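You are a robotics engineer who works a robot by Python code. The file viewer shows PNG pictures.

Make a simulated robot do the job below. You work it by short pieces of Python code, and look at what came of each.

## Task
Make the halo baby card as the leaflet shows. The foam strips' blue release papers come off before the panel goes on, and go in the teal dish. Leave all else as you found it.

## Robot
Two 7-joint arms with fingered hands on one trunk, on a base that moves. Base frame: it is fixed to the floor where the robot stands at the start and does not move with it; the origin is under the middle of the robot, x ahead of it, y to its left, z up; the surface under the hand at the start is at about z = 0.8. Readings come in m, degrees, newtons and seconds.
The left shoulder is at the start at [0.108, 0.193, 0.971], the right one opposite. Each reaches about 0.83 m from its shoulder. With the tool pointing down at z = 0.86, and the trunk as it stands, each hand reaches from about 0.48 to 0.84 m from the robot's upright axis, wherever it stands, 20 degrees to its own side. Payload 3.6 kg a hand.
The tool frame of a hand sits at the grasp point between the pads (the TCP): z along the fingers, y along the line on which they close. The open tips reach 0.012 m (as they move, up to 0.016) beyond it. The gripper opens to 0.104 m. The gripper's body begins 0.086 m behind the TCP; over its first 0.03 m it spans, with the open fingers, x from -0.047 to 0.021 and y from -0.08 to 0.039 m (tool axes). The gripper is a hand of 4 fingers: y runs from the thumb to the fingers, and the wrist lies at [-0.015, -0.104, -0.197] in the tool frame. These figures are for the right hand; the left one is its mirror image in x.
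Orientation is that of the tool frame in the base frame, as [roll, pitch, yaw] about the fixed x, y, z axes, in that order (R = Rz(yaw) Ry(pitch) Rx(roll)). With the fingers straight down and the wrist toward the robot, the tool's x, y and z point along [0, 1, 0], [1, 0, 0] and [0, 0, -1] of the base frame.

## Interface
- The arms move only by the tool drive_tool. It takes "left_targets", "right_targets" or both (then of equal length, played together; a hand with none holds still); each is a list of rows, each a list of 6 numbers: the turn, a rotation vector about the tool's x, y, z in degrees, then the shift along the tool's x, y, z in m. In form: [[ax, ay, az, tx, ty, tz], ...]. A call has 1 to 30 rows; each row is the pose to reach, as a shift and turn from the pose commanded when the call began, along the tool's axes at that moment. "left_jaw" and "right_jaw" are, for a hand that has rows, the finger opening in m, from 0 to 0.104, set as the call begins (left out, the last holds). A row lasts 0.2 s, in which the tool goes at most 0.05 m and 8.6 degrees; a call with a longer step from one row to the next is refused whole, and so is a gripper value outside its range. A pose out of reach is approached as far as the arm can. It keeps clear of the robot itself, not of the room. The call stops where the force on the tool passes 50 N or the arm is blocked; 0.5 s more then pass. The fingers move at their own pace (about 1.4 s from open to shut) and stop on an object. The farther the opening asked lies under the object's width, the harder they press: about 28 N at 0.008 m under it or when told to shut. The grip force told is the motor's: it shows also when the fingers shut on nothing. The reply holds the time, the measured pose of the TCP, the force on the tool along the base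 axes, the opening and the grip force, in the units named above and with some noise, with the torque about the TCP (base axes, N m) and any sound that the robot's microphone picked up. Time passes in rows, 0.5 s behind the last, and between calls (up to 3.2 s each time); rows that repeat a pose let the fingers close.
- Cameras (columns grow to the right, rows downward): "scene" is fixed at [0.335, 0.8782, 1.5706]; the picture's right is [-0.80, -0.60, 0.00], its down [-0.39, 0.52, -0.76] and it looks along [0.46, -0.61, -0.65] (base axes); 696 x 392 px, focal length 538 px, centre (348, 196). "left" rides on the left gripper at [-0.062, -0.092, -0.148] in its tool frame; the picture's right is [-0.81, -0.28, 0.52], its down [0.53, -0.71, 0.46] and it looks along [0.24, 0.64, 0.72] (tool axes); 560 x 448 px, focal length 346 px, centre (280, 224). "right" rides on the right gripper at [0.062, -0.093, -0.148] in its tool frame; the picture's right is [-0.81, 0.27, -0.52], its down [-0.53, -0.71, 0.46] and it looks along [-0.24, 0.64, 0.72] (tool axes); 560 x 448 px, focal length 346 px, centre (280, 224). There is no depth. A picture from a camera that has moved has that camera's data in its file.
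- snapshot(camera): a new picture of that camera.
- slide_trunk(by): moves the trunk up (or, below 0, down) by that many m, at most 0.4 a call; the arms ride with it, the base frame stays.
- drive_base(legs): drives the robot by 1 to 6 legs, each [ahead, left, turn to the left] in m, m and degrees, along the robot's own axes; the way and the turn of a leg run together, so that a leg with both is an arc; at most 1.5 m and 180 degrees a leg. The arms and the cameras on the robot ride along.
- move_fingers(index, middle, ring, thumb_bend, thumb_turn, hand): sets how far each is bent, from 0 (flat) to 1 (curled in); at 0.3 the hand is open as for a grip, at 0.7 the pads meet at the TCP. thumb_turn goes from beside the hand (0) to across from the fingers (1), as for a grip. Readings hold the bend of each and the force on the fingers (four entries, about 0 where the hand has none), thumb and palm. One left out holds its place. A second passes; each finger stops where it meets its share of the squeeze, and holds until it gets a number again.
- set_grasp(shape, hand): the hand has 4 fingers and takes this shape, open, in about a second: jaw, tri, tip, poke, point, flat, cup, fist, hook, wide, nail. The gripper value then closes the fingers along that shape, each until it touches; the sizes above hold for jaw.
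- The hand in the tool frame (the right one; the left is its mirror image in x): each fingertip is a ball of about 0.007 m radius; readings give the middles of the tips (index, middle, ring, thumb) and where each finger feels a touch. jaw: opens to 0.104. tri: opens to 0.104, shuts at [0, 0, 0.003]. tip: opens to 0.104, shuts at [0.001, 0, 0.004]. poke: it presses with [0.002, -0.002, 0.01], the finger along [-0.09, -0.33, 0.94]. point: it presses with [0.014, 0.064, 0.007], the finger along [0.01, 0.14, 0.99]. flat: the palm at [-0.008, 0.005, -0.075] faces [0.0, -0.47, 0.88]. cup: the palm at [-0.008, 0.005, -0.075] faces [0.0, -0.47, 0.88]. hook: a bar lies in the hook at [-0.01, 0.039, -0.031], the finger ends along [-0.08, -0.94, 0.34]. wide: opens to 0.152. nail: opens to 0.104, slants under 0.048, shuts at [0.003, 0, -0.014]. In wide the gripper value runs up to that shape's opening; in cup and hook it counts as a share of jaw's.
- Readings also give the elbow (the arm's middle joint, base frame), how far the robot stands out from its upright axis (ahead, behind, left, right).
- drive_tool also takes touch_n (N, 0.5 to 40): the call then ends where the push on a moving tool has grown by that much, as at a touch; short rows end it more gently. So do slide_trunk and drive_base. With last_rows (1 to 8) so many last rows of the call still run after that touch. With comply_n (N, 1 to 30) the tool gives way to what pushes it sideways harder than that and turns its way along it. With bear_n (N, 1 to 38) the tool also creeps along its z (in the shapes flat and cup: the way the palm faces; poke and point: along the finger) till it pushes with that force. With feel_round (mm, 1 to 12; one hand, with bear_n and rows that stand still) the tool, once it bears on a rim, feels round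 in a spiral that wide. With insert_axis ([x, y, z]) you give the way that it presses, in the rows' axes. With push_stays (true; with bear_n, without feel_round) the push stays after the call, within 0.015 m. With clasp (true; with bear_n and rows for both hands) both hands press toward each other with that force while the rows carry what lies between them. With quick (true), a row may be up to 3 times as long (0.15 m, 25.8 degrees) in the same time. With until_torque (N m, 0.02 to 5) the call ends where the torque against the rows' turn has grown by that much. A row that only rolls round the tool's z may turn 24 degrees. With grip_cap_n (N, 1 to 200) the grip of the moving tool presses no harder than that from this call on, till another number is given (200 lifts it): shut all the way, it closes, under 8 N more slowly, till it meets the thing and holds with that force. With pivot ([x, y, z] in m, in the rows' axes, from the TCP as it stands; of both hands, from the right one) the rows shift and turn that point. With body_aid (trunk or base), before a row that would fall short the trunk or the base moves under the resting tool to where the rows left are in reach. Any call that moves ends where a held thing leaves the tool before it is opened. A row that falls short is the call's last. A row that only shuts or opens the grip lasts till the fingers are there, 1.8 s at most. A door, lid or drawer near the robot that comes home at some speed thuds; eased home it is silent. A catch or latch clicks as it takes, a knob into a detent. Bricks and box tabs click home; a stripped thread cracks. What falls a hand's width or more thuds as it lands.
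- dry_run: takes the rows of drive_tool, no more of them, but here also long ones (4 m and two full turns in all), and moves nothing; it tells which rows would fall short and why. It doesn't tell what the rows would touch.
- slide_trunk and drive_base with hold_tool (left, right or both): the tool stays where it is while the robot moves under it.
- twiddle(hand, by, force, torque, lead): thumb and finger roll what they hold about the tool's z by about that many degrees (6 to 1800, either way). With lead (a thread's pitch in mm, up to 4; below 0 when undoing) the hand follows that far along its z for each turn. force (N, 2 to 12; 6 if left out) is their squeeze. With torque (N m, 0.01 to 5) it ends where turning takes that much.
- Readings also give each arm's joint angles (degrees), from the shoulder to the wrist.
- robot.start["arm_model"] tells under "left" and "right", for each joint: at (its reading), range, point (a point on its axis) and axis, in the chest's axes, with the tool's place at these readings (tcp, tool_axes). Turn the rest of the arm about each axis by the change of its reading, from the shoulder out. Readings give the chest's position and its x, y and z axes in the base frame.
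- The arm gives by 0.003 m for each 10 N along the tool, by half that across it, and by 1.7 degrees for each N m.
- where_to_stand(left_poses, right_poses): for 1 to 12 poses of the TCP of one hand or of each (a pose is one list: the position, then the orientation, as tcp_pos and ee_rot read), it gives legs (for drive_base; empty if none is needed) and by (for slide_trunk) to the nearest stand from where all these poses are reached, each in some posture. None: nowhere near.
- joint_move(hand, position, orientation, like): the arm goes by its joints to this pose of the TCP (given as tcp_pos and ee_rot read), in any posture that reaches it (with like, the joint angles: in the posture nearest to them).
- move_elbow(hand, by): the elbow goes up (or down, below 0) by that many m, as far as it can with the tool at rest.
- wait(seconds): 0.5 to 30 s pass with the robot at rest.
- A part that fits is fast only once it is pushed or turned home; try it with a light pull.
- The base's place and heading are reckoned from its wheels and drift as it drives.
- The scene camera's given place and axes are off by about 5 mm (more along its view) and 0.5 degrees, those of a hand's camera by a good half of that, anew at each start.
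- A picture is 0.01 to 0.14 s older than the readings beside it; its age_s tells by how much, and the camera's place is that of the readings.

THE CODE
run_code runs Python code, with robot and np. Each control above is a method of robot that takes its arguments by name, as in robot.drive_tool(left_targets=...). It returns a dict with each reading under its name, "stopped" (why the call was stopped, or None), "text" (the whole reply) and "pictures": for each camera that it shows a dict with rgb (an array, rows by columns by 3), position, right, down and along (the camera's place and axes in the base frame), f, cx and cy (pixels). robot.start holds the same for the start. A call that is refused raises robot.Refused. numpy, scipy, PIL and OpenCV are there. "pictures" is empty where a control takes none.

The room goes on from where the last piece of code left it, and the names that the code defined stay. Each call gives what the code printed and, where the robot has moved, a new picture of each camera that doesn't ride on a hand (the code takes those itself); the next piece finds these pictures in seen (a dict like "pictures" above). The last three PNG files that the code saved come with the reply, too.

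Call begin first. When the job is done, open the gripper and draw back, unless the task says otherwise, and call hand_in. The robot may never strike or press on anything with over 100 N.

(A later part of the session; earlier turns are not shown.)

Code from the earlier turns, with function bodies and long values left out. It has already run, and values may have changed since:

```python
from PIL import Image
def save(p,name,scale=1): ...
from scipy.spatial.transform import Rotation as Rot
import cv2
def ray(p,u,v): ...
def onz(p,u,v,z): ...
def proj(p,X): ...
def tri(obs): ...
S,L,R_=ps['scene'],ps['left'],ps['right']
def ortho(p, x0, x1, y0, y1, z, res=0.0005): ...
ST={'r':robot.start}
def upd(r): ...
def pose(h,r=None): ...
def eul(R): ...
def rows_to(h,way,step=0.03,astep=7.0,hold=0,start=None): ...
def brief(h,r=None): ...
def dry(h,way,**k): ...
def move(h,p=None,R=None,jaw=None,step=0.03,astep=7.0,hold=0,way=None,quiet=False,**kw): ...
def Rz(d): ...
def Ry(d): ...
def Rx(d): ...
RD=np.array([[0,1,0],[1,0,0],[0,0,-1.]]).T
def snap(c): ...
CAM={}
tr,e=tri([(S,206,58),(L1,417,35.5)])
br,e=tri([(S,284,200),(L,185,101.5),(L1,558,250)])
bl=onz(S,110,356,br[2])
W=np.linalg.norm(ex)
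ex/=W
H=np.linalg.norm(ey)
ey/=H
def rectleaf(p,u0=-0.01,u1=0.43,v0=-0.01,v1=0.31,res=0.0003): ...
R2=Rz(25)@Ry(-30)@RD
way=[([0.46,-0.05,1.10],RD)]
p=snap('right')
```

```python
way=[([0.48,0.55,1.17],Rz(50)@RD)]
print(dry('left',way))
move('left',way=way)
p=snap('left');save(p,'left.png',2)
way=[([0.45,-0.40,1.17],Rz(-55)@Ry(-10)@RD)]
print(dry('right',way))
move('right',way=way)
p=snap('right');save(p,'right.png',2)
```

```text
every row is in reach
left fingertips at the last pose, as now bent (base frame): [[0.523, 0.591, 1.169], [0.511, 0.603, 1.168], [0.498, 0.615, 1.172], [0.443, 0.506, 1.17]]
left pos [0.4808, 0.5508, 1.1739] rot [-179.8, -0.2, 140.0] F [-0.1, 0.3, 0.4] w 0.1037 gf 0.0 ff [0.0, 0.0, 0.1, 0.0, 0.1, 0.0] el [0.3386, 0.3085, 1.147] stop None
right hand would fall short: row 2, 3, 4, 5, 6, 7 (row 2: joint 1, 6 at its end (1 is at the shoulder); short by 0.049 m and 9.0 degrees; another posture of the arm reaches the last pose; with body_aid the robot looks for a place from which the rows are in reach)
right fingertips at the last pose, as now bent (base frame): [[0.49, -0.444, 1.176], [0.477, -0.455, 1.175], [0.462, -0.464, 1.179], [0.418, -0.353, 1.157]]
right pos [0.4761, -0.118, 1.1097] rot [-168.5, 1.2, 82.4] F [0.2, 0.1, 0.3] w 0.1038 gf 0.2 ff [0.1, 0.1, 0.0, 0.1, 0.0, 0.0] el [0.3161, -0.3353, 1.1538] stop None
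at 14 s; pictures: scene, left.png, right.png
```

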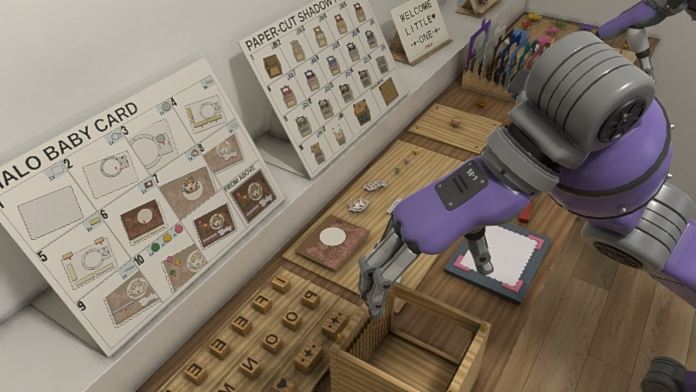

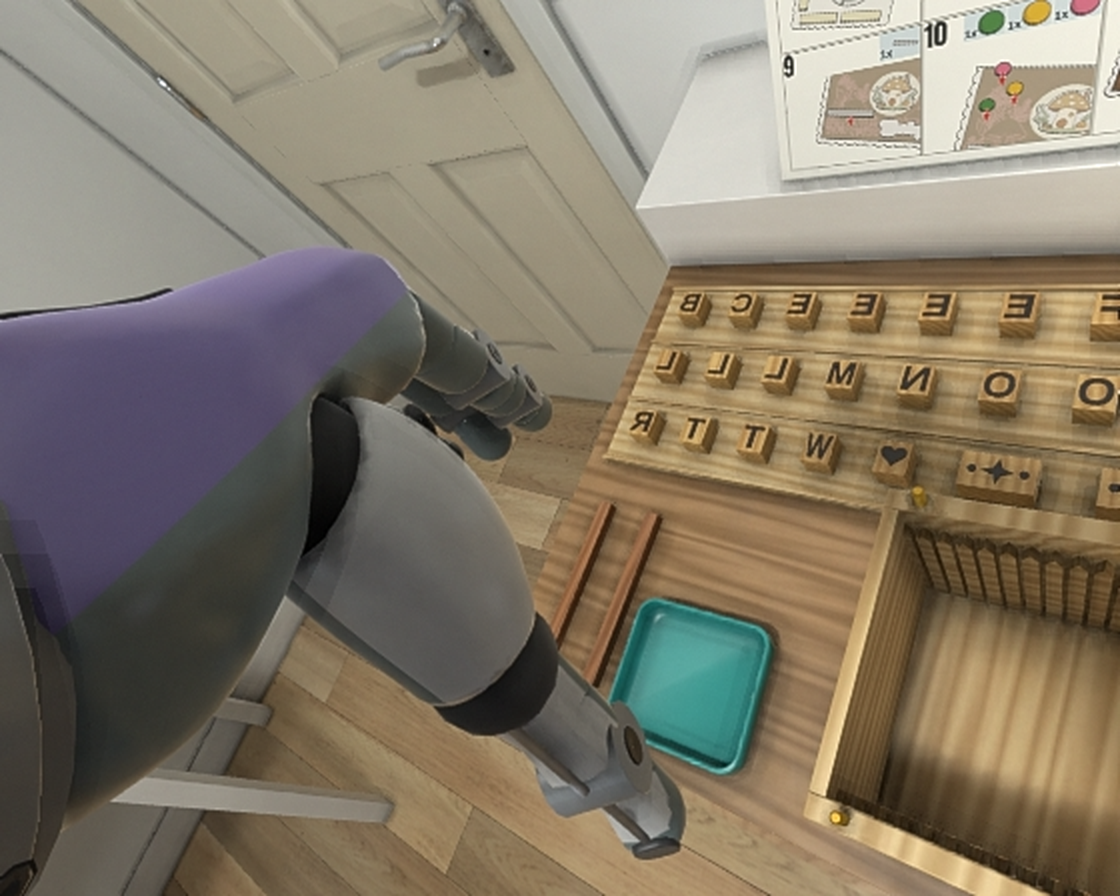

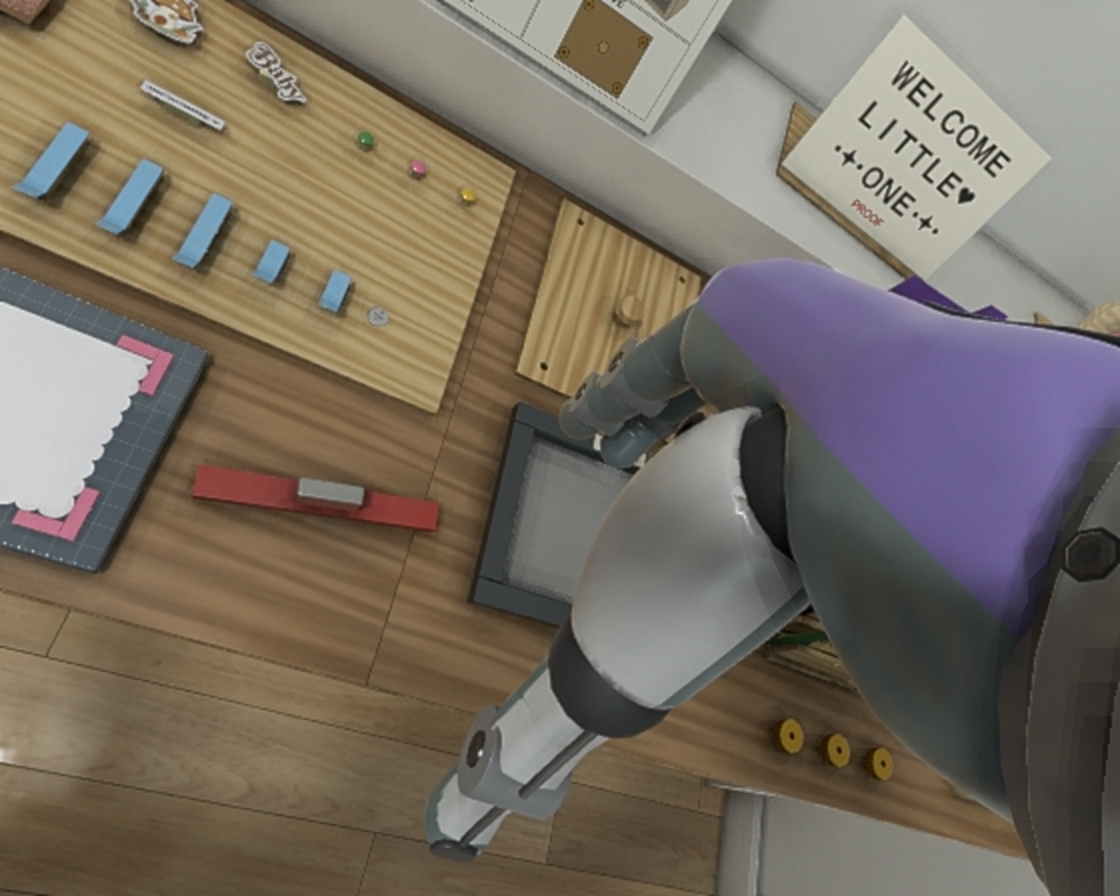

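```python
Ldish=None
pl=snap('left');Ldish=pl
print('dish',onz(pl,345,342,0.81))
def go(h,p=None,R=None,way=None,**kw):
    way=way or [(p,R)]
    t=robot.dry_run(**{h+'_targets':rows_to(h,way,step=0.04,astep=10)[-30:]})['text']
    if 'every row is in reach' not in t:
        print('NOT MOVED:',t.split('\n')[0]); return None
    return move(h,way=way,**kw)
go('right',[0.55,-0.16,1.06],RD)
go('left',[0.58,0.36,1.13],Rz(15)@Ry(-25)@RD)
r=upd(robot.drive_base(legs=[[0.08,0.17,0]]));print(r['text'])
```

```text
dish [0.4739 0.6738 0.81  ]
right pos [0.5509, -0.1586, 1.0612] rot [-180.0, -0.2, 90.3] F [0.2, 0.0, 0.5] w 0.1038 gf 0.1 ff [0.0, 0.0, 0.0, 0.1, 0.0, 0.0] el [0.3182, -0.3843, 1.1041] stop None
left pos [0.5795, 0.3587, 1.128] rot [154.6, -0.1, 104.9] F [0.4, -0.3, 0.0] w 0.1037 gf 0.0 ff [0.0, 0.1, 0.0, 0.1, 0.0, 0.0] el [0.4163, 0.1892, 1.0072] stop None
clock: 19.3
left_tcp_pos: [0.6578, 0.5274, 1.1276]
left_ee_rot: [154.7, 0.1, 104.9]
left_force: [0.2, 0.4, -0.2]
left_torque: [-0.03, 0.05, 0.0]
left_grip_width: 0.1037
left_grip_force: 0.0
left_shape: jaw
left_bend: [0.3, 0.3, 0.3, 0.3, 0.97]
left_finger forces: [0.0, 0.0, 0.0, 0.1, 0.0, 0.1]
left_fingertips: [[-0.0066, 0.0582, 0.0025], [0.0107, 0.0584, 0.0042], [0.0282, 0.0601, 0.0002], [-0.0003, -0.0593, 0.002]]
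left_joint angles: [131.3, -3.6, 28.9, 99.1, -32.3, -115.0, -34.3]
left_elbow: [0.4982, 0.3573, 1.0105]
right_tcp_pos: [0.6274, 0.0092, 1.0624]
right_ee_rot: [-180.0, -0.1, 90.0]
right_force: [-0.6, 0.2, 0.2]
right_torque: [-0.03, 0.06, -0.02]
right_grip_width: 0.1038
right_grip_force: 0.0
right_shape: jaw
right_bend: [0.3, 0.3, 0.3, 0.3, 0.97]
right_finger forces: [0.0, 0.1, 0.0, 0.0, 0.1, 0.1]
right_fingertips: [[0.0055, 0.0578, 0.003], [-0.0115, 0.0588, 0.0044], [-0.0277, 0.0593, -0.0005], [0.0004, -0.0588, 0.0012]]
right_joint angles: [160.6, 42.9, -77.5, 96.5, -93.2, 98.9, -127.0]
right_elbow: [0.3934, -0.2152, 1.1066]
trunk travel left (down, up): [-0.201, 0.335]
robot x, y, heading: [0.0785, 0.1699, -0.0]
stands out: [0.644, 0.297, 0.41, 0.455]
chest position: [0.17, 0.1689, 0.9856]
chest axes: [[0.7729, -0.0016, -0.6345], [0.0018, 1.0, -0.0003], [0.6345, -0.0009, 0.7729]]
at 19 s; pictures: scene
```

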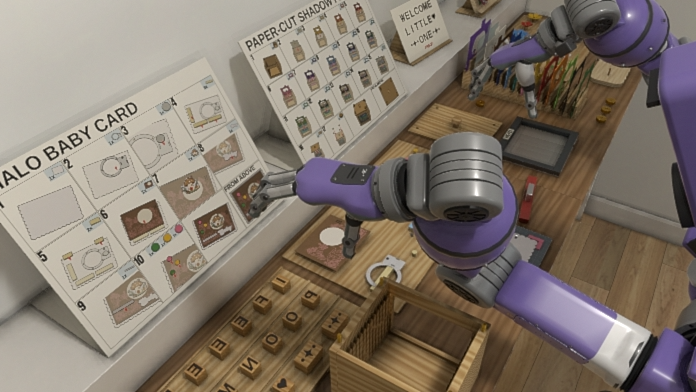

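```python
X,e=tri([(S,848/2.5,840/2.5),(Ldish,918/2,491/2)]);print(X,e)
for uv in [(1222/2.5,815/2.5),(955/2.5,700/2.5),(828/2.5,872/2.5)]: print(onz(S,*uv,X[2]-0.012))
print(onz(Ldish,805/2,825/2,X[2]-0.012))
r=upd(robot.move_elbow(hand='left',by=0.1));brief('left');print(r['left_joint angles'])
```

```text
[0.6092 0.534  0.9522] [[-1.9, -1.6], [-0.6, 3.1]]
[0.4516 0.3885 0.9402]
[0.6199 0.4079 0.9402]
[0.607  0.5507 0.9402]
[0.4371 0.5336 0.9402]
left pos [0.6579, 0.5275, 1.1277] rot [154.7, 0.1, 104.8] F [0.6, -0.7, 0.3] w 0.1037 gf 0.0 ff [0.0, 0.0, 0.0, 0.0, 0.0, 0.0] el [0.4607, 0.2639, 1.0941] stop None
[149.7, -22.7, 58.0, 99.1, -60.0, -94.6, -54.3]
at 21 s; pictures: scene
```

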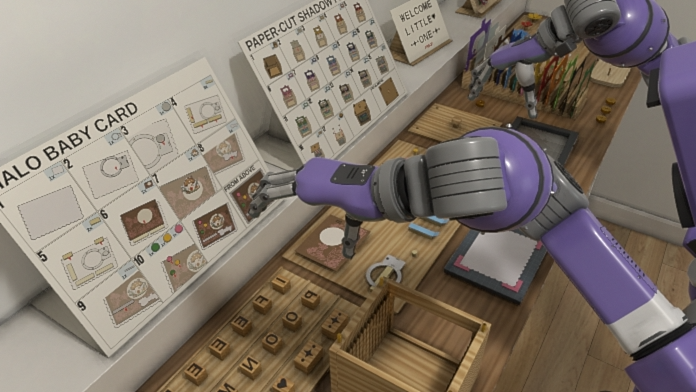

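```python
AM=robot.start['arm_model']
def chest(r=None):
    r=r or ST['r']
    return np.array(r['chest position']),np.array(r['chest axes']).T
def fk(h,q,ch=None):
    m=AM[h];c,C=ch or chest()
    R=np.eye(3);t=np.zeros(3);pts=[]
    for i in range(7):
        pt=np.array(m['point'][i]);pts.append(c+C@(R@pt+t))
        Ri=Rot.from_rotvec(np.array(m['axis'][i])*np.radians(q[i]-m['at'][i])).as_matrix()
        t=R@(pt-Ri@pt)+t;R=R@Ri
    return c+C@(R@np.array(m['tcp'])+t),C@R@np.array(m['tool_axes']).T,np.array(pts)
pp,RR,pts=fk('left',ST['r']['left_joint angles']);print(pp,eul(RR),pts)
r=upd(robot.slide_trunk(by=0.06));brief('left');print(r['chest position'],r['chest axes'])
n=np.cross(ex,ey)
def toolfor(h,Rt,target,u,v,dist):
    # tool position so that target is seen at pixel u,v at given distance
    t,C=CAM[h];d=C@np.array([(u-280)/345.6,(v-224)/345.6,1]);d/=np.linalg.norm(d)
    return np.array(target)-Rt@(t+d*dist)
def leafpt(u,v): return bl+u*ex+v*ey
for (u,v) in [(0.36,0.05),(0.36,0.21),(0.06,0.13),(0.16,0.21)]:
    Rt=Rz(25)@Ry(-15)@RD
    tp=toolfor('left',Rt,leafpt(u,v),400,170,0.27)
    print(tp,'dist fingers',(tp+Rt@[0,0.074,0.011]-bl)@n,dry('left',[(tp,Rt)]).split('\n')[0])
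```

```text
[0.6574 0.5271 1.1285] [154.6119   0.0288 104.748 ] [[0.1857 0.2936 0.9731]
 [0.1858 0.3616 0.9731]
 [0.2667 0.3253 1.0031]
 [0.4591 0.2635 1.0909]
 [0.4832 0.3328 1.1538]
 [0.4805 0.4961 1.2619]
 [0.5276 0.5085 1.2364]]
left pos [0.6592, 0.5264, 1.186] rot [154.8, -0.1, 104.8] F [-0.2, -0.8, 0.9] w 0.1037 gf 0.1 ff [0.0, 0.0, 0.0, 0.1, 0.0, 0.0] el [0.4826, 0.3316, 1.0768] stop None
[0.157, 0.1699, 1.0432] [[0.8057, -0.0015, -0.5923], [0.0019, 1.0, 0.0], [0.5923, -0.0011, 0.8057]]
[0.8127 0.4185 0.9806] dist fingers 0.05960584021422001 every row is in reach
[0.8861 0.4256 1.1226] dist fingers 0.05960584021422008 left hand would fall short: row 6 (row 6: the arm is stretched; short by 0.022 m and 1.0 degrees; the last pose is in reach with the trunk moved by 0.15 m; with body_aid the robot looks for a place from which the rows are in reach)
[0.8204 0.7207 1.0516] dist fingers 0.059605840214219996 left hand would fall short: row 6 (row 6: the arm is stretched; short by 0.019 m and 1.0 degrees; no clear posture reaches the last pose from here; it does with the base 0.1 m ahead and 0.0 to the left; it does with the tool turned by [28.0, -11.0, 6.0] degrees about the base axes; with body_aid the robot looks for a place from which the rows are in reach)
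[0.8668 0.6247 1.1226] dist fingers 0.059605840214220066 left hand would fall short: row 5 (row 5: the arm is stretched; short by 0.042 m and 3.0 degrees; no clear posture reaches the last pose from here; it does with the base 0.1 m ahead and 0.0 to the left; it does with the tool turned by [13.0, -27.0, 0.0] degrees about the base axes; with body_aid the robot looks for a place from which the rows are in reach)
at 22 s; pictures: scene
```

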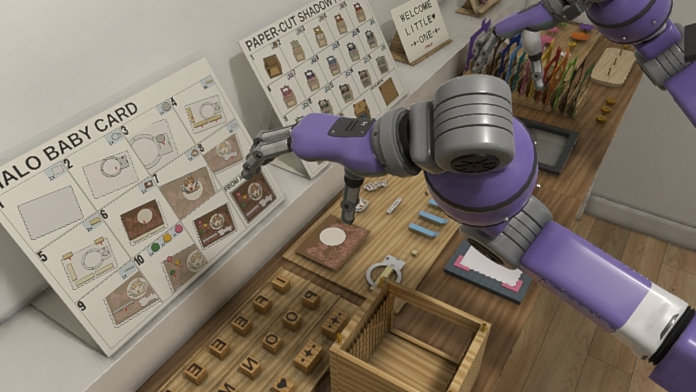

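```python
BOX=(np.array([0.43,0.375,0.8]),np.array([0.63,0.56,0.955]))
def boxd(P):
    P=np.atleast_2d(P);return np.linalg.norm(np.maximum(0,np.maximum(BOX[0]-P,P-BOX[1])),axis=1)
def clear(h,q=None):
    q=q if q is not None else ST['r'][h+'_joint angles']
    pp,RR,pts=fk(h,q)
    segs=[(pts[2],pts[3],0.06),(pts[3],pts[4],0.06),(pts[4],pts[5],0.075),(pts[5],pp-RR[:,2]*0.12-RR[:,1]*0.05,0.055)]
    return min(boxd(a+np.linspace(0,1,8)[:,None]*(b-a)).min()-r for a,b,r in segs)
def gg(h,p,R=None,seg=0.07,minc=0.025,**kw):
    p0,R0=pose(h);p=np.array(p,float) if p is not None else p0;R=R0 if R is None else R
    t=robot.dry_run(**{h+'_targets':rows_to(h,[(p,R)],step=0.04,astep=10)[-30:]})['text']
    if 'every row is in reach' not in t:
        print('NOT MOVED:',t.split('\n')[0]); return False
    rv=Rot.from_matrix(R0.T@R).as_rotvec()
    N=max(1,int(np.ceil(max(np.linalg.norm(p-p0)/seg,np.degrees(np.linalg.norm(rv))/20))))
    for i in range(1,N+1):
        r=move(h,p0+(p-p0)*i/N,R0@Rot.from_rotvec(rv*i/N).as_matrix(),quiet=True,**kw)
        if r['stopped'] or clear(h)<minc:
            print('HALT clear',clear(h));brief(h);return False
    brief(h);print('clear %.3f'%clear(h));return True
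LP=[]
Rt=Rz(25)@Ry(-15)@RD
for (u,v) in [(0.36,0.13),(0.36,0.06),(0.35,0.05)]:
    tp=toolfor('left',Rt,leafpt(u,v),400,170,0.275)
    if not gg('left',tp,Rt): break
    p=snap('left');LP.append(p)
save(p,'left.png',2)
Image.fromarray(rectleaf(p,0.2,0.43,-0.02,0.2,0.00018)).save('leaf.png')
```

```text
HALT clear 0.02435194956555045
left pos [0.705, 0.5008, 1.1549] rot [157.2, 0.4, 107.3] F [0.1, -0.6, 1.0] w 0.1037 gf 0.1 ff [0.0, 0.1, 0.1, 0.0, 0.0, 0.1] el [0.4855, 0.343, 1.0416] stop None
at 23 s; pictures: scene, left.png, leaf.png
```

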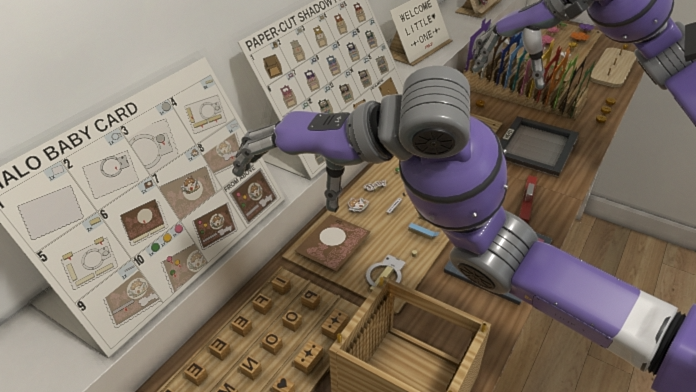

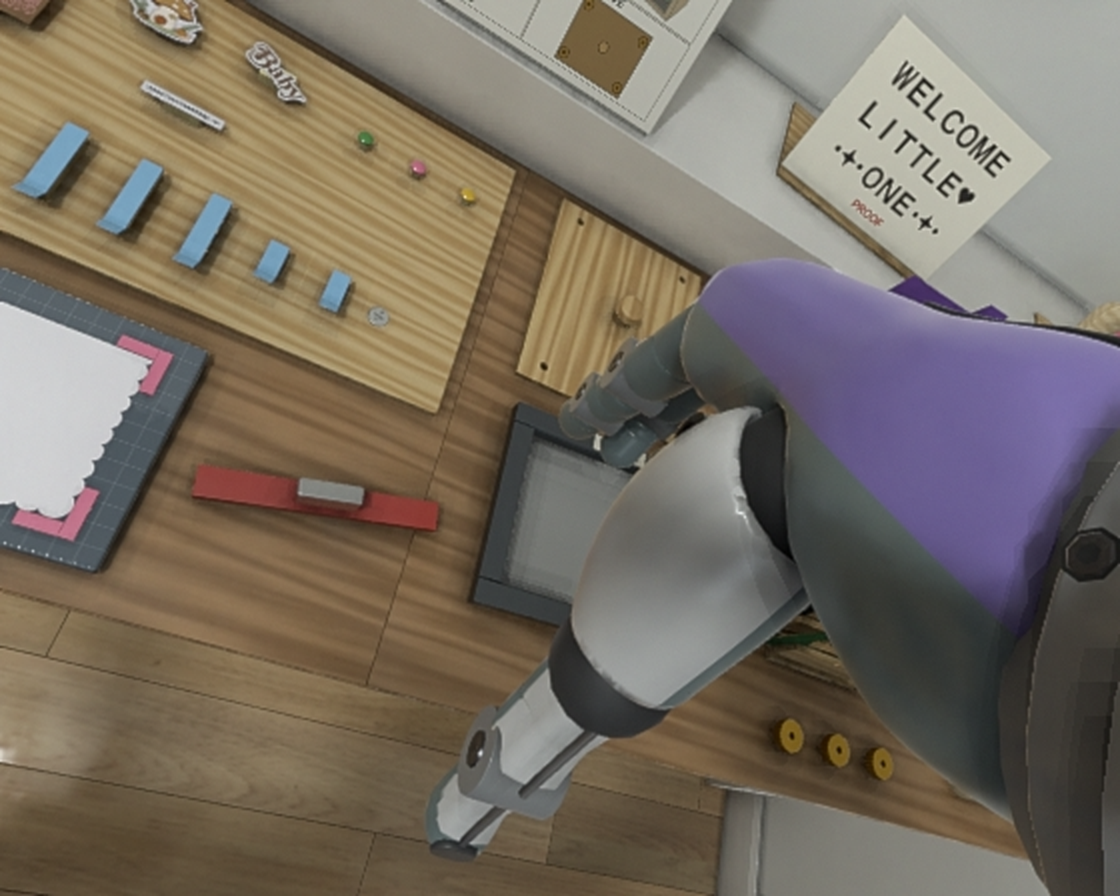

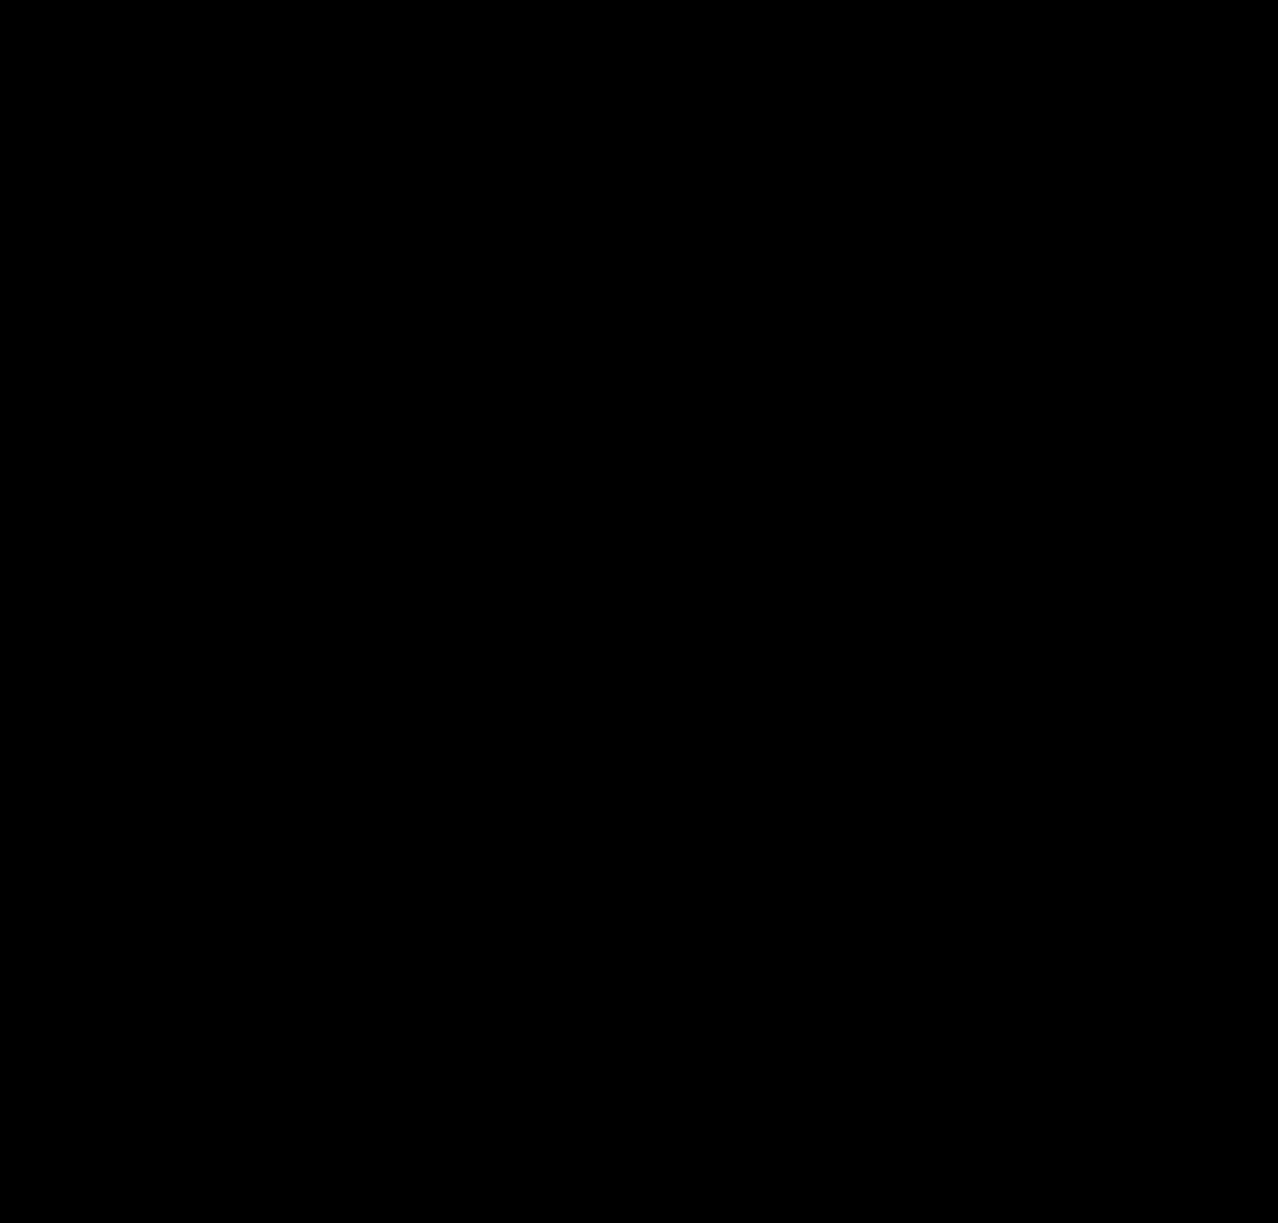

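```python
r=upd(robot.slide_trunk(by=0.14));brief('left');print(r['chest position'],r['chest axes'],clear('left'))
for (u,v) in [(0.36,0.20),(0.36,0.13),(0.36,0.06)]:
    tp=toolfor('left',Rt,leafpt(u,v),400,170,0.285)
    if not gg('left',tp,Rt): continue
    p=snap('left');LP.append(p)
if LP:
    save(LP[-1],'left.png',2)
    Image.fromarray(rectleaf(LP[-1],0.2,0.43,-0.02,0.2,0.00018)).save('leaf.png')
```

```text
left pos [0.7049, 0.503, 1.2939] rot [157.2, 0.6, 107.5] F [1.6, -0.2, 0.7] w 0.1037 gf 0.0 ff [0.1, 0.0, 0.1, 0.1, 0.1, 0.0] el [0.4612, 0.3798, 1.1675] stop None
[0.1311, 0.1694, 1.1763] [[0.8807, -0.0016, -0.4737], [0.0018, 1.0, 0.0], [0.4737, -0.0009, 0.8807]] 0.1523357370097575
left pos [0.8681, 0.4207, 1.1225] rot [165.2, 0.2, 114.9] F [0.2, 0.5, -0.1] w 0.1037 gf 0.1 ff [0.0, 0.1, 0.0, 0.0, 0.0, 0.0] el [0.4594, 0.3739, 1.1656] stop None
clear 0.149
left pos [0.8382, 0.4199, 1.0605] rot [164.9, -0.1, 114.9] F [-0.5, 0.6, -0.6] w 0.1037 gf 0.1 ff [0.0, 0.0, 0.0, 0.0, 0.1, 0.0] el [0.4463, 0.3864, 1.0741] stop None
clear 0.059
HALT clear 0.004953027339310412
left pos [0.806, 0.4149, 0.9993] rot [164.6, 0.3, 115.0] F [-0.1, -0.5, -0.4] w 0.1037 gf 0.1 ff [0.0, 0.0, 0.0, 0.1, 0.0, 0.0] el [0.4154, 0.4251, 1.0181] stop None
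at 33 s; pictures: scene, left.png, leaf.png
```

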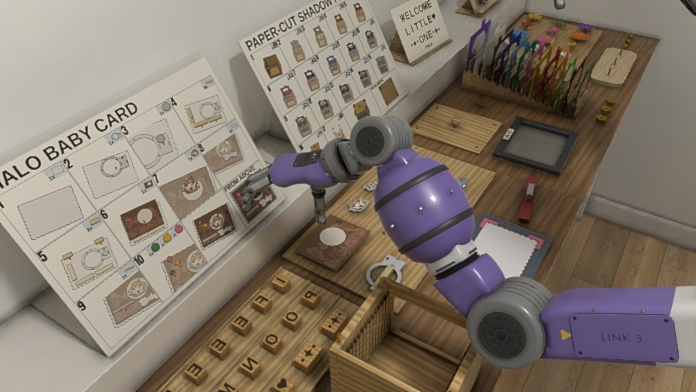

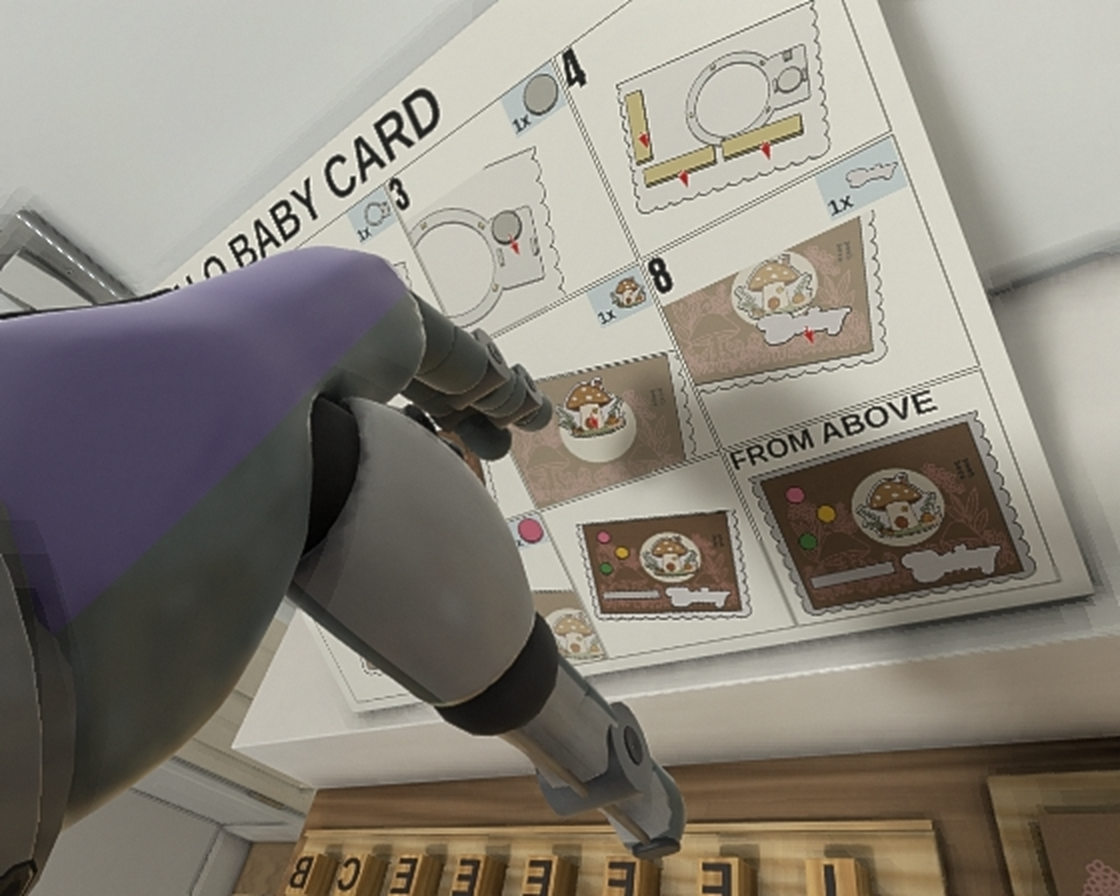

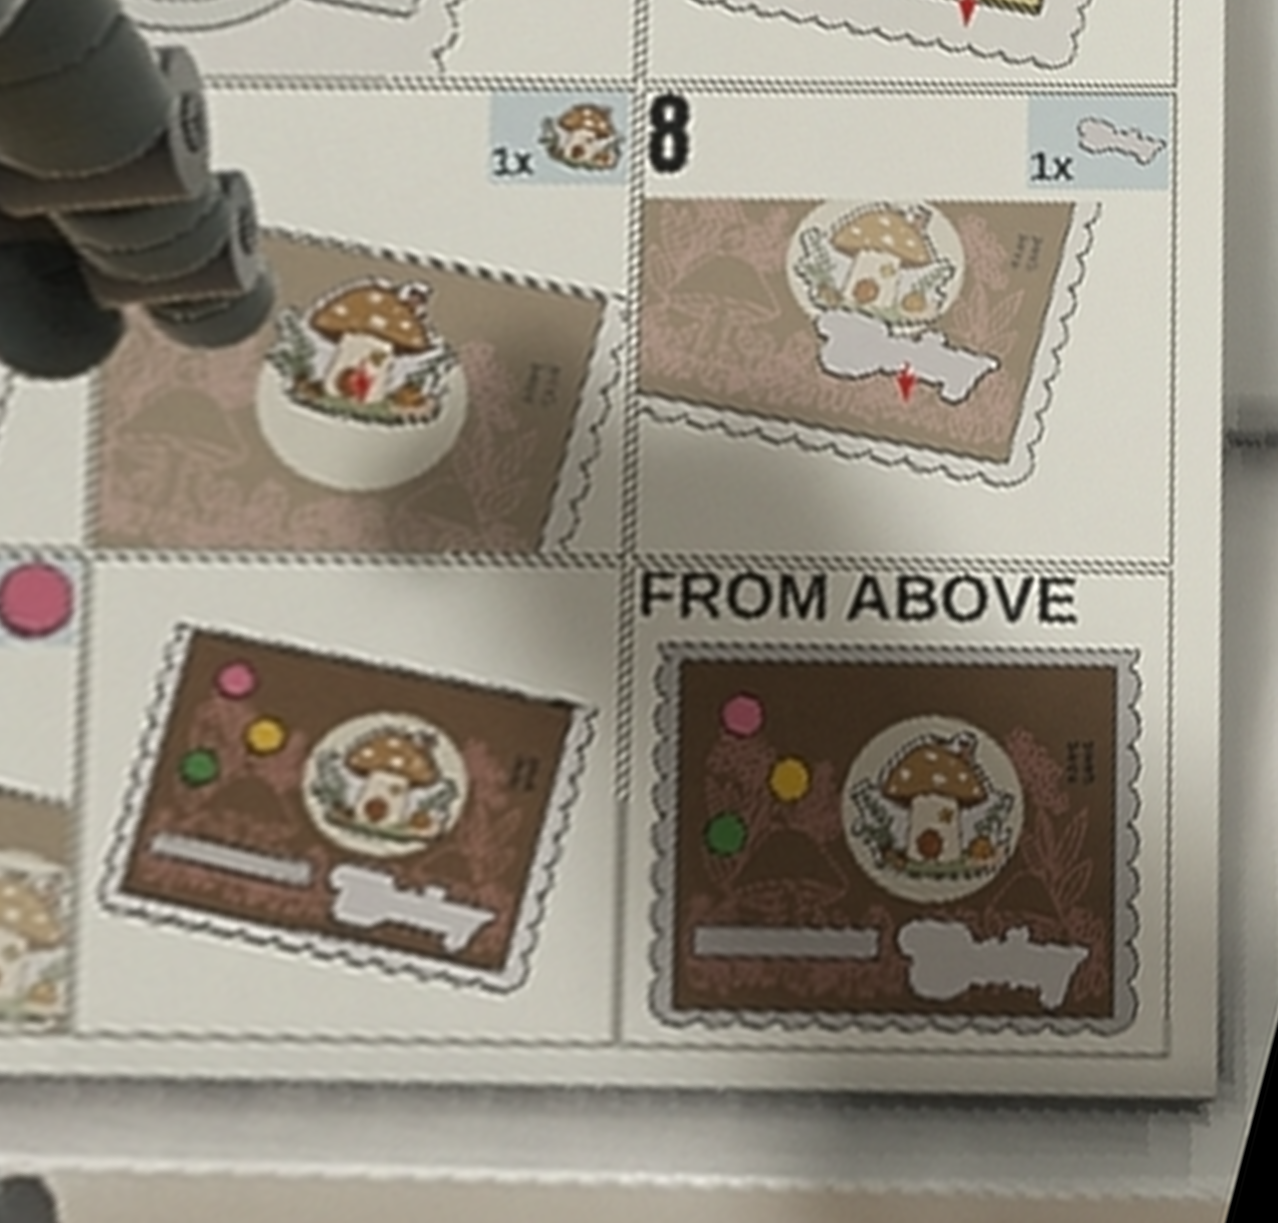

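```python
p=snap('left');LP.append(p);Labove=p
Image.fromarray(rectleaf(p,0.29,0.43,-0.01,0.11,0.0001)).save('leafA.png')
move('left',[0.82,0.43,1.09],Rt);print(clear('left'))
Rt2=Rz(30)@Ry(-15)@RD
for (u,v) in [(0.22,0.21),(0.12,0.19),(0.08,0.14)]:
    for dist in [0.28,0.30,0.32,0.35]:
        tp=toolfor('left',Rt2,leafpt(u,v),400,170,dist)
        if gg('left',tp,Rt2,seg=0.04,minc=0.04): 
            p=snap('left');LP.append(p);break
Image.fromarray(rectleaf(LP[-1],0.0,0.23,0.06,0.28,0.00018)).save('leafB.png')
Image.fromarray(rectleaf(LP[0],0.2,0.43,0.14,0.28,0.00015)).save('leafC.png')
```

```text
left pos [0.8205, 0.4294, 1.0897] rot [165.4, -0.1, 114.9] F [1.7, -0.1, -0.1] w 0.1037 gf 0.0 ff [0.0, 0.1, 0.0, 0.1, 0.0, 0.0] el [0.4483, 0.4192, 1.0869] stop None
0.0725369047607935
left pos [0.8615, 0.5504, 1.1293] rot [164.8, 0.2, 120.3] F [0.6, 0.8, 0.1] w 0.1037 gf 0.1 ff [0.0, 0.1, 0.1, 0.0, 0.0, 0.0] el [0.4512, 0.4377, 1.2015] stop None
clear 0.182
NOT MOVED: left hand would fall short: row 3 (row 3: the arm is stretched; short by 0.036 m and 0.0 degrees; no clear posture reaches the last pose from here; it does with the base 0.1 m ahead and 0.0 to the left; it does with the tool turned by [15.0, -26.0, 0.0] degrees about the base axes; with body_aid the robot looks for a place from which the rows are in reach)
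left pos [0.8268, 0.6435, 1.1244] rot [165.5, -0.1, 120.1] F [0.9, -0.5, -0.8] w 0.1037 gf 0.1 ff [0.0, 0.1, 0.1, 0.0, 0.0, 0.0] el [0.4338, 0.4892, 1.1917] stop None
clear 0.173
left pos [0.8156, 0.6857, 1.0663] rot [164.7, -0.1, 119.6] F [0.4, 0.1, 0.1] w 0.1037 gf 0.0 ff [0.0, 0.0, 0.0, 0.1, 0.0, 0.0] el [0.4205, 0.5104, 1.1443] stop None
clear 0.125
at 41 s; pictures: scene, leafA.png, leafB.png, leafC.png
```

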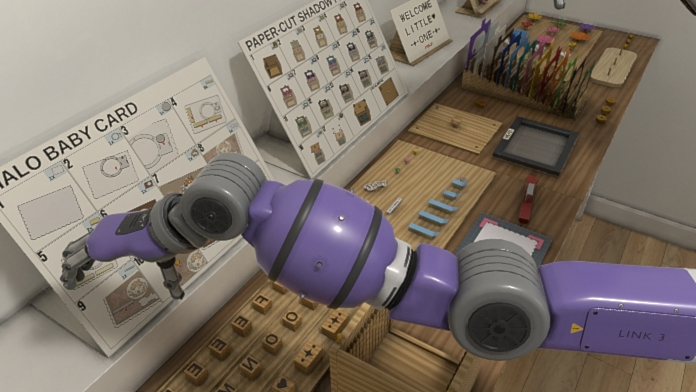

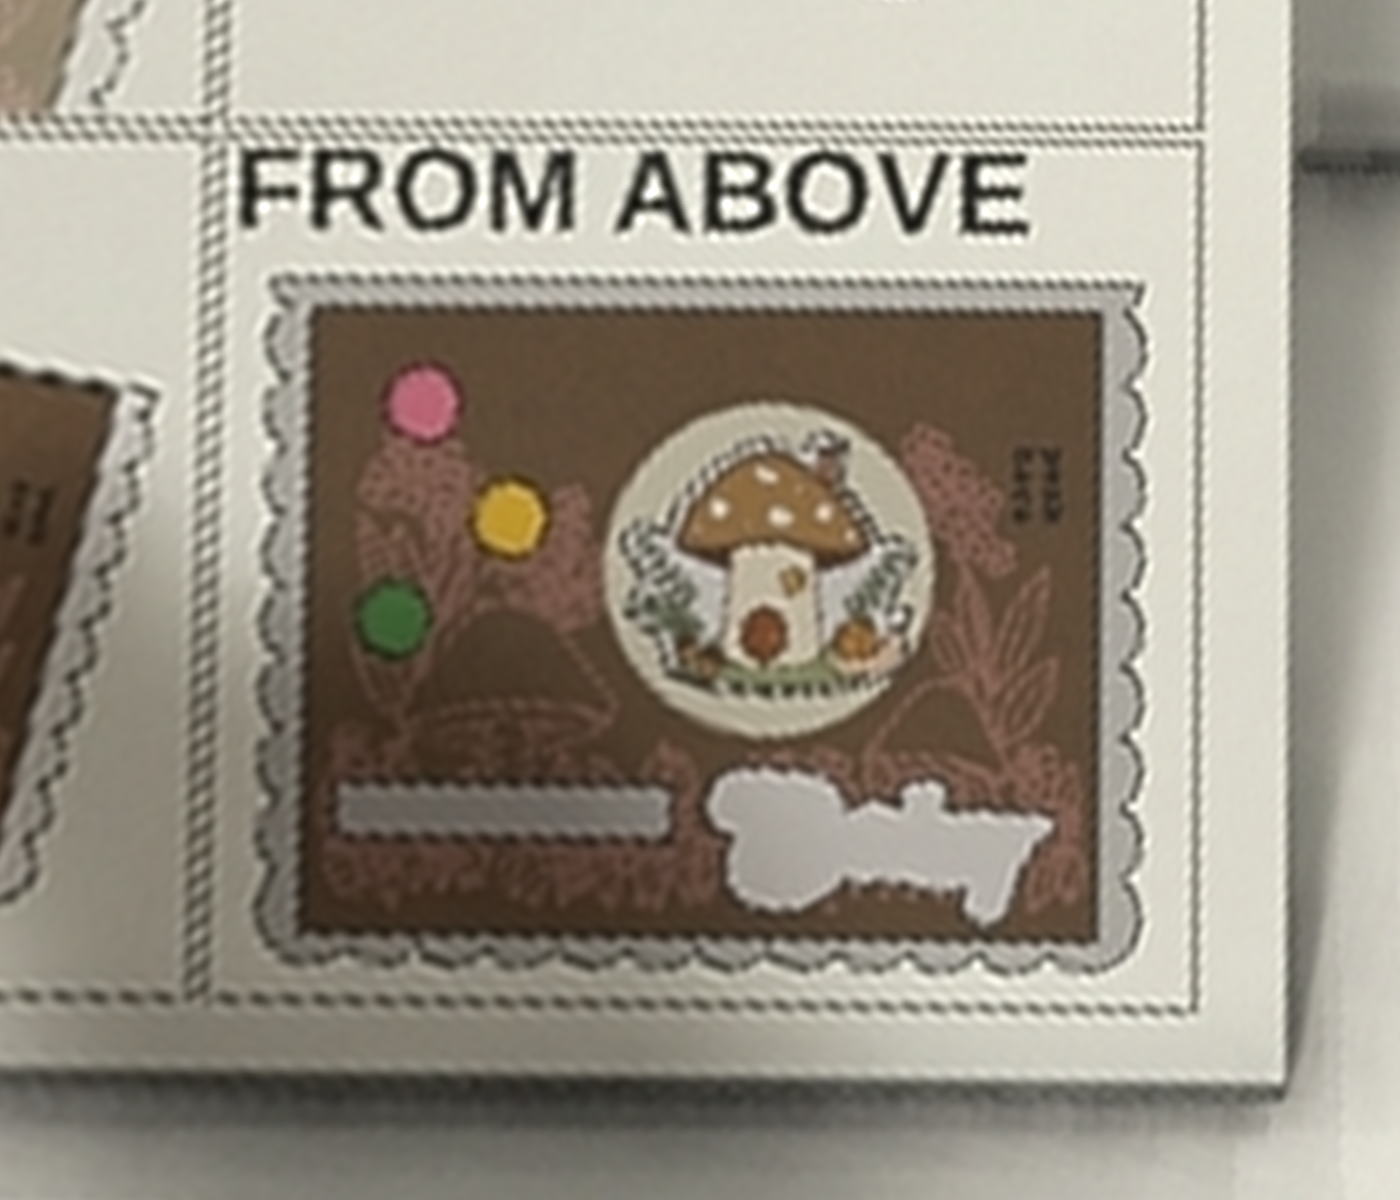

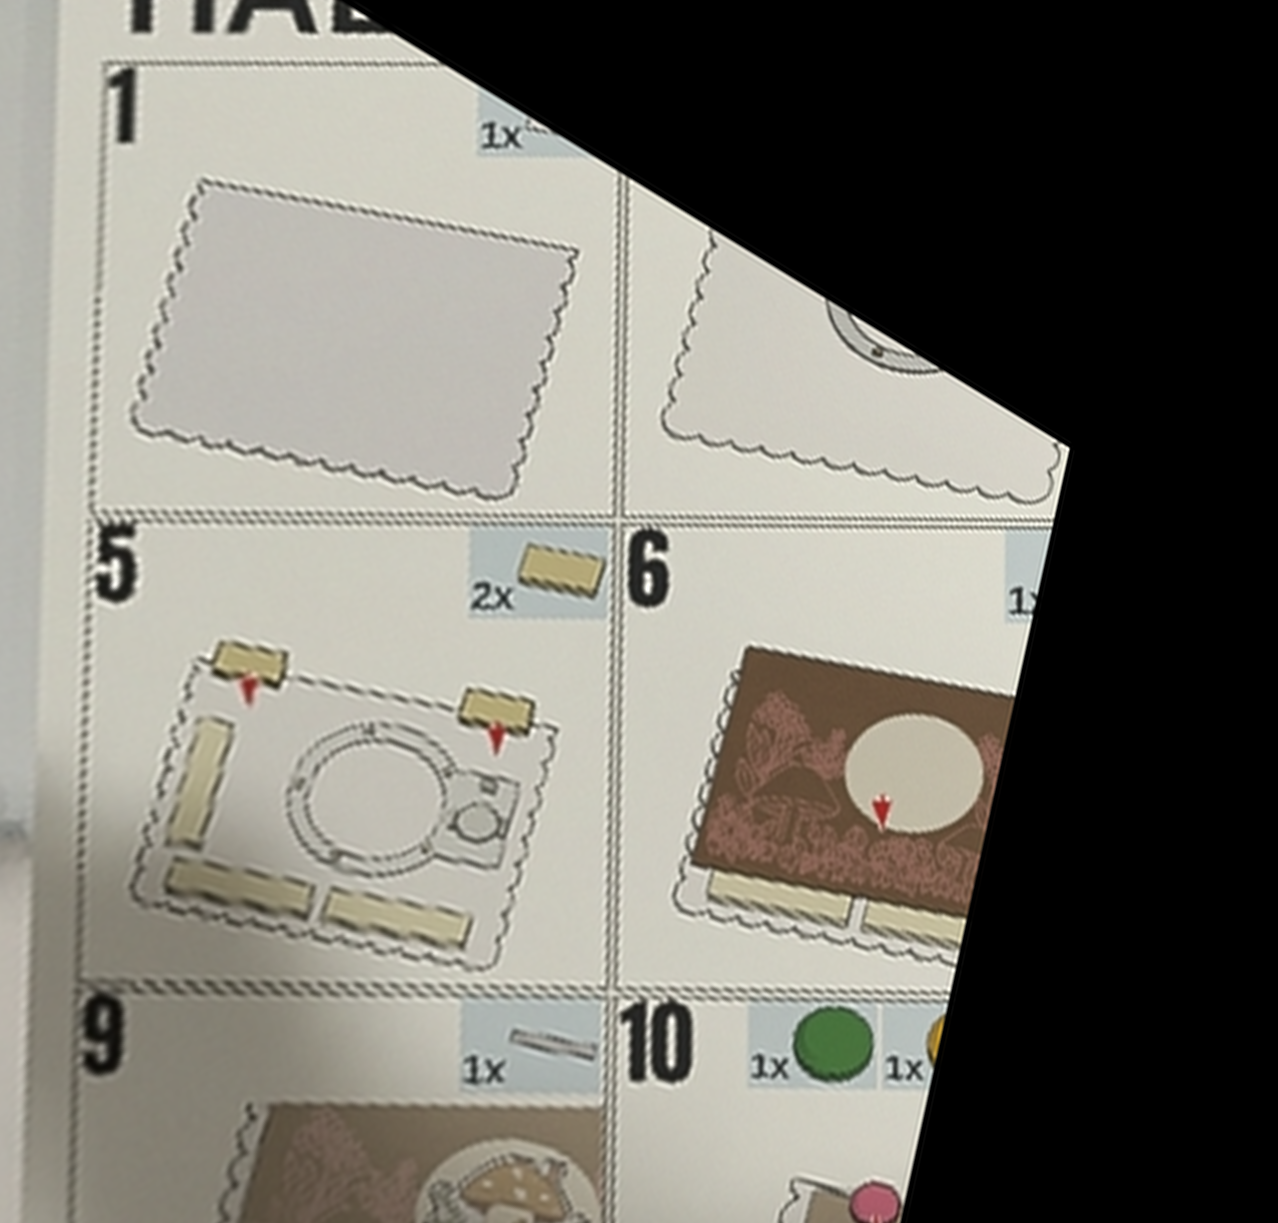

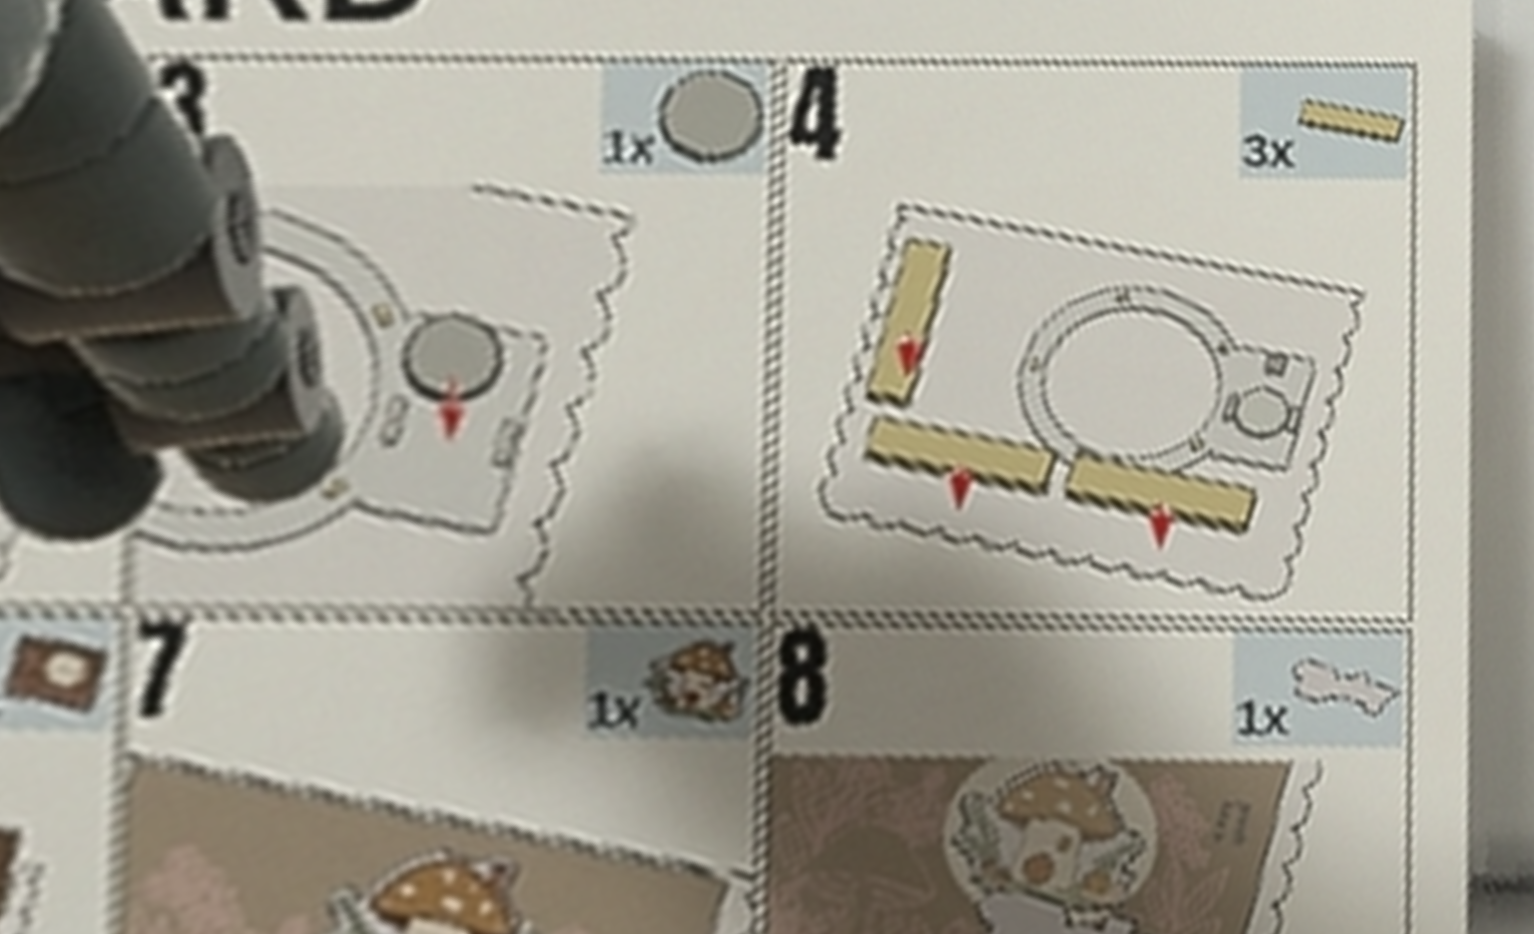

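```python
P5=[LP[-1]]
p0,R0=pose('left')
for d in [(0,0.012,0.004),(-0.004,0.02,-0.005),(0.002,-0.01,0.012),(0.0,0.005,-0.012),(0,-0.02,0)]:
    if go('left',p0+d,R0,quiet=True): P5.append(snap('left'))
def stack(pics,roi,res):
    ims=[rectleaf(p,*roi,res) for p in pics]
    def g(im):
        a=cv2.cvtColor(im,cv2.COLOR_RGB2GRAY).astype(np.float32)
        return cv2.GaussianBlur(a,(0,0),5)/(cv2.GaussianBlur(a,(0,0),60)+1)
    ref=g(ims[0]);out=[ims[0].astype(float)]
    for im in ims[1:]:
        a=g(im);sh,_=cv2.phaseCorrelate(ref-1,a-1)
        Wm=np.eye(3,dtype=np.float32);Wm[0,2]=sh[0];Wm[1,2]=sh[1]
        try:
            cc,Wm=cv2.findTransformECC(ref,a,Wm,cv2.MOTION_HOMOGRAPHY,(3,60,1e-6),None,5)
        except Exception as e: print('fail');continue
        print('cc %.3f'%cc,end=' ')
        if cc>0.8: out.append(cv2.warpPerspective(im,Wm,im.shape[1::-1],flags=cv2.INTER_CUBIC|cv2.WARP_INVERSE_MAP,borderMode=cv2.BORDER_REPLICATE).astype(float))
    return np.clip(np.mean(out,0),0,255).astype(np.uint8)
im5=stack(P5+[LP[-2]],(0.008,0.118,0.095,0.19),0.0001);Image.fromarray(im5).save('leafB.png')
imA=stack([LP[2],LP[1]],(0.305,0.415,0.003,0.1),0.0001);Image.fromarray(imA).save('leafA.png')
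im4=stack([LP[0],LP[1]],(0.312,0.418,0.185,0.275),0.0001);Image.fromarray(im4).save('leafC.png')
```

```text
cc 0.956 cc 0.963 cc 0.952 cc 0.961 cc 0.951 cc 0.936 cc 0.982 fail
at 44 s; pictures: scene, leafB.png, leafA.png, leafC.png
```

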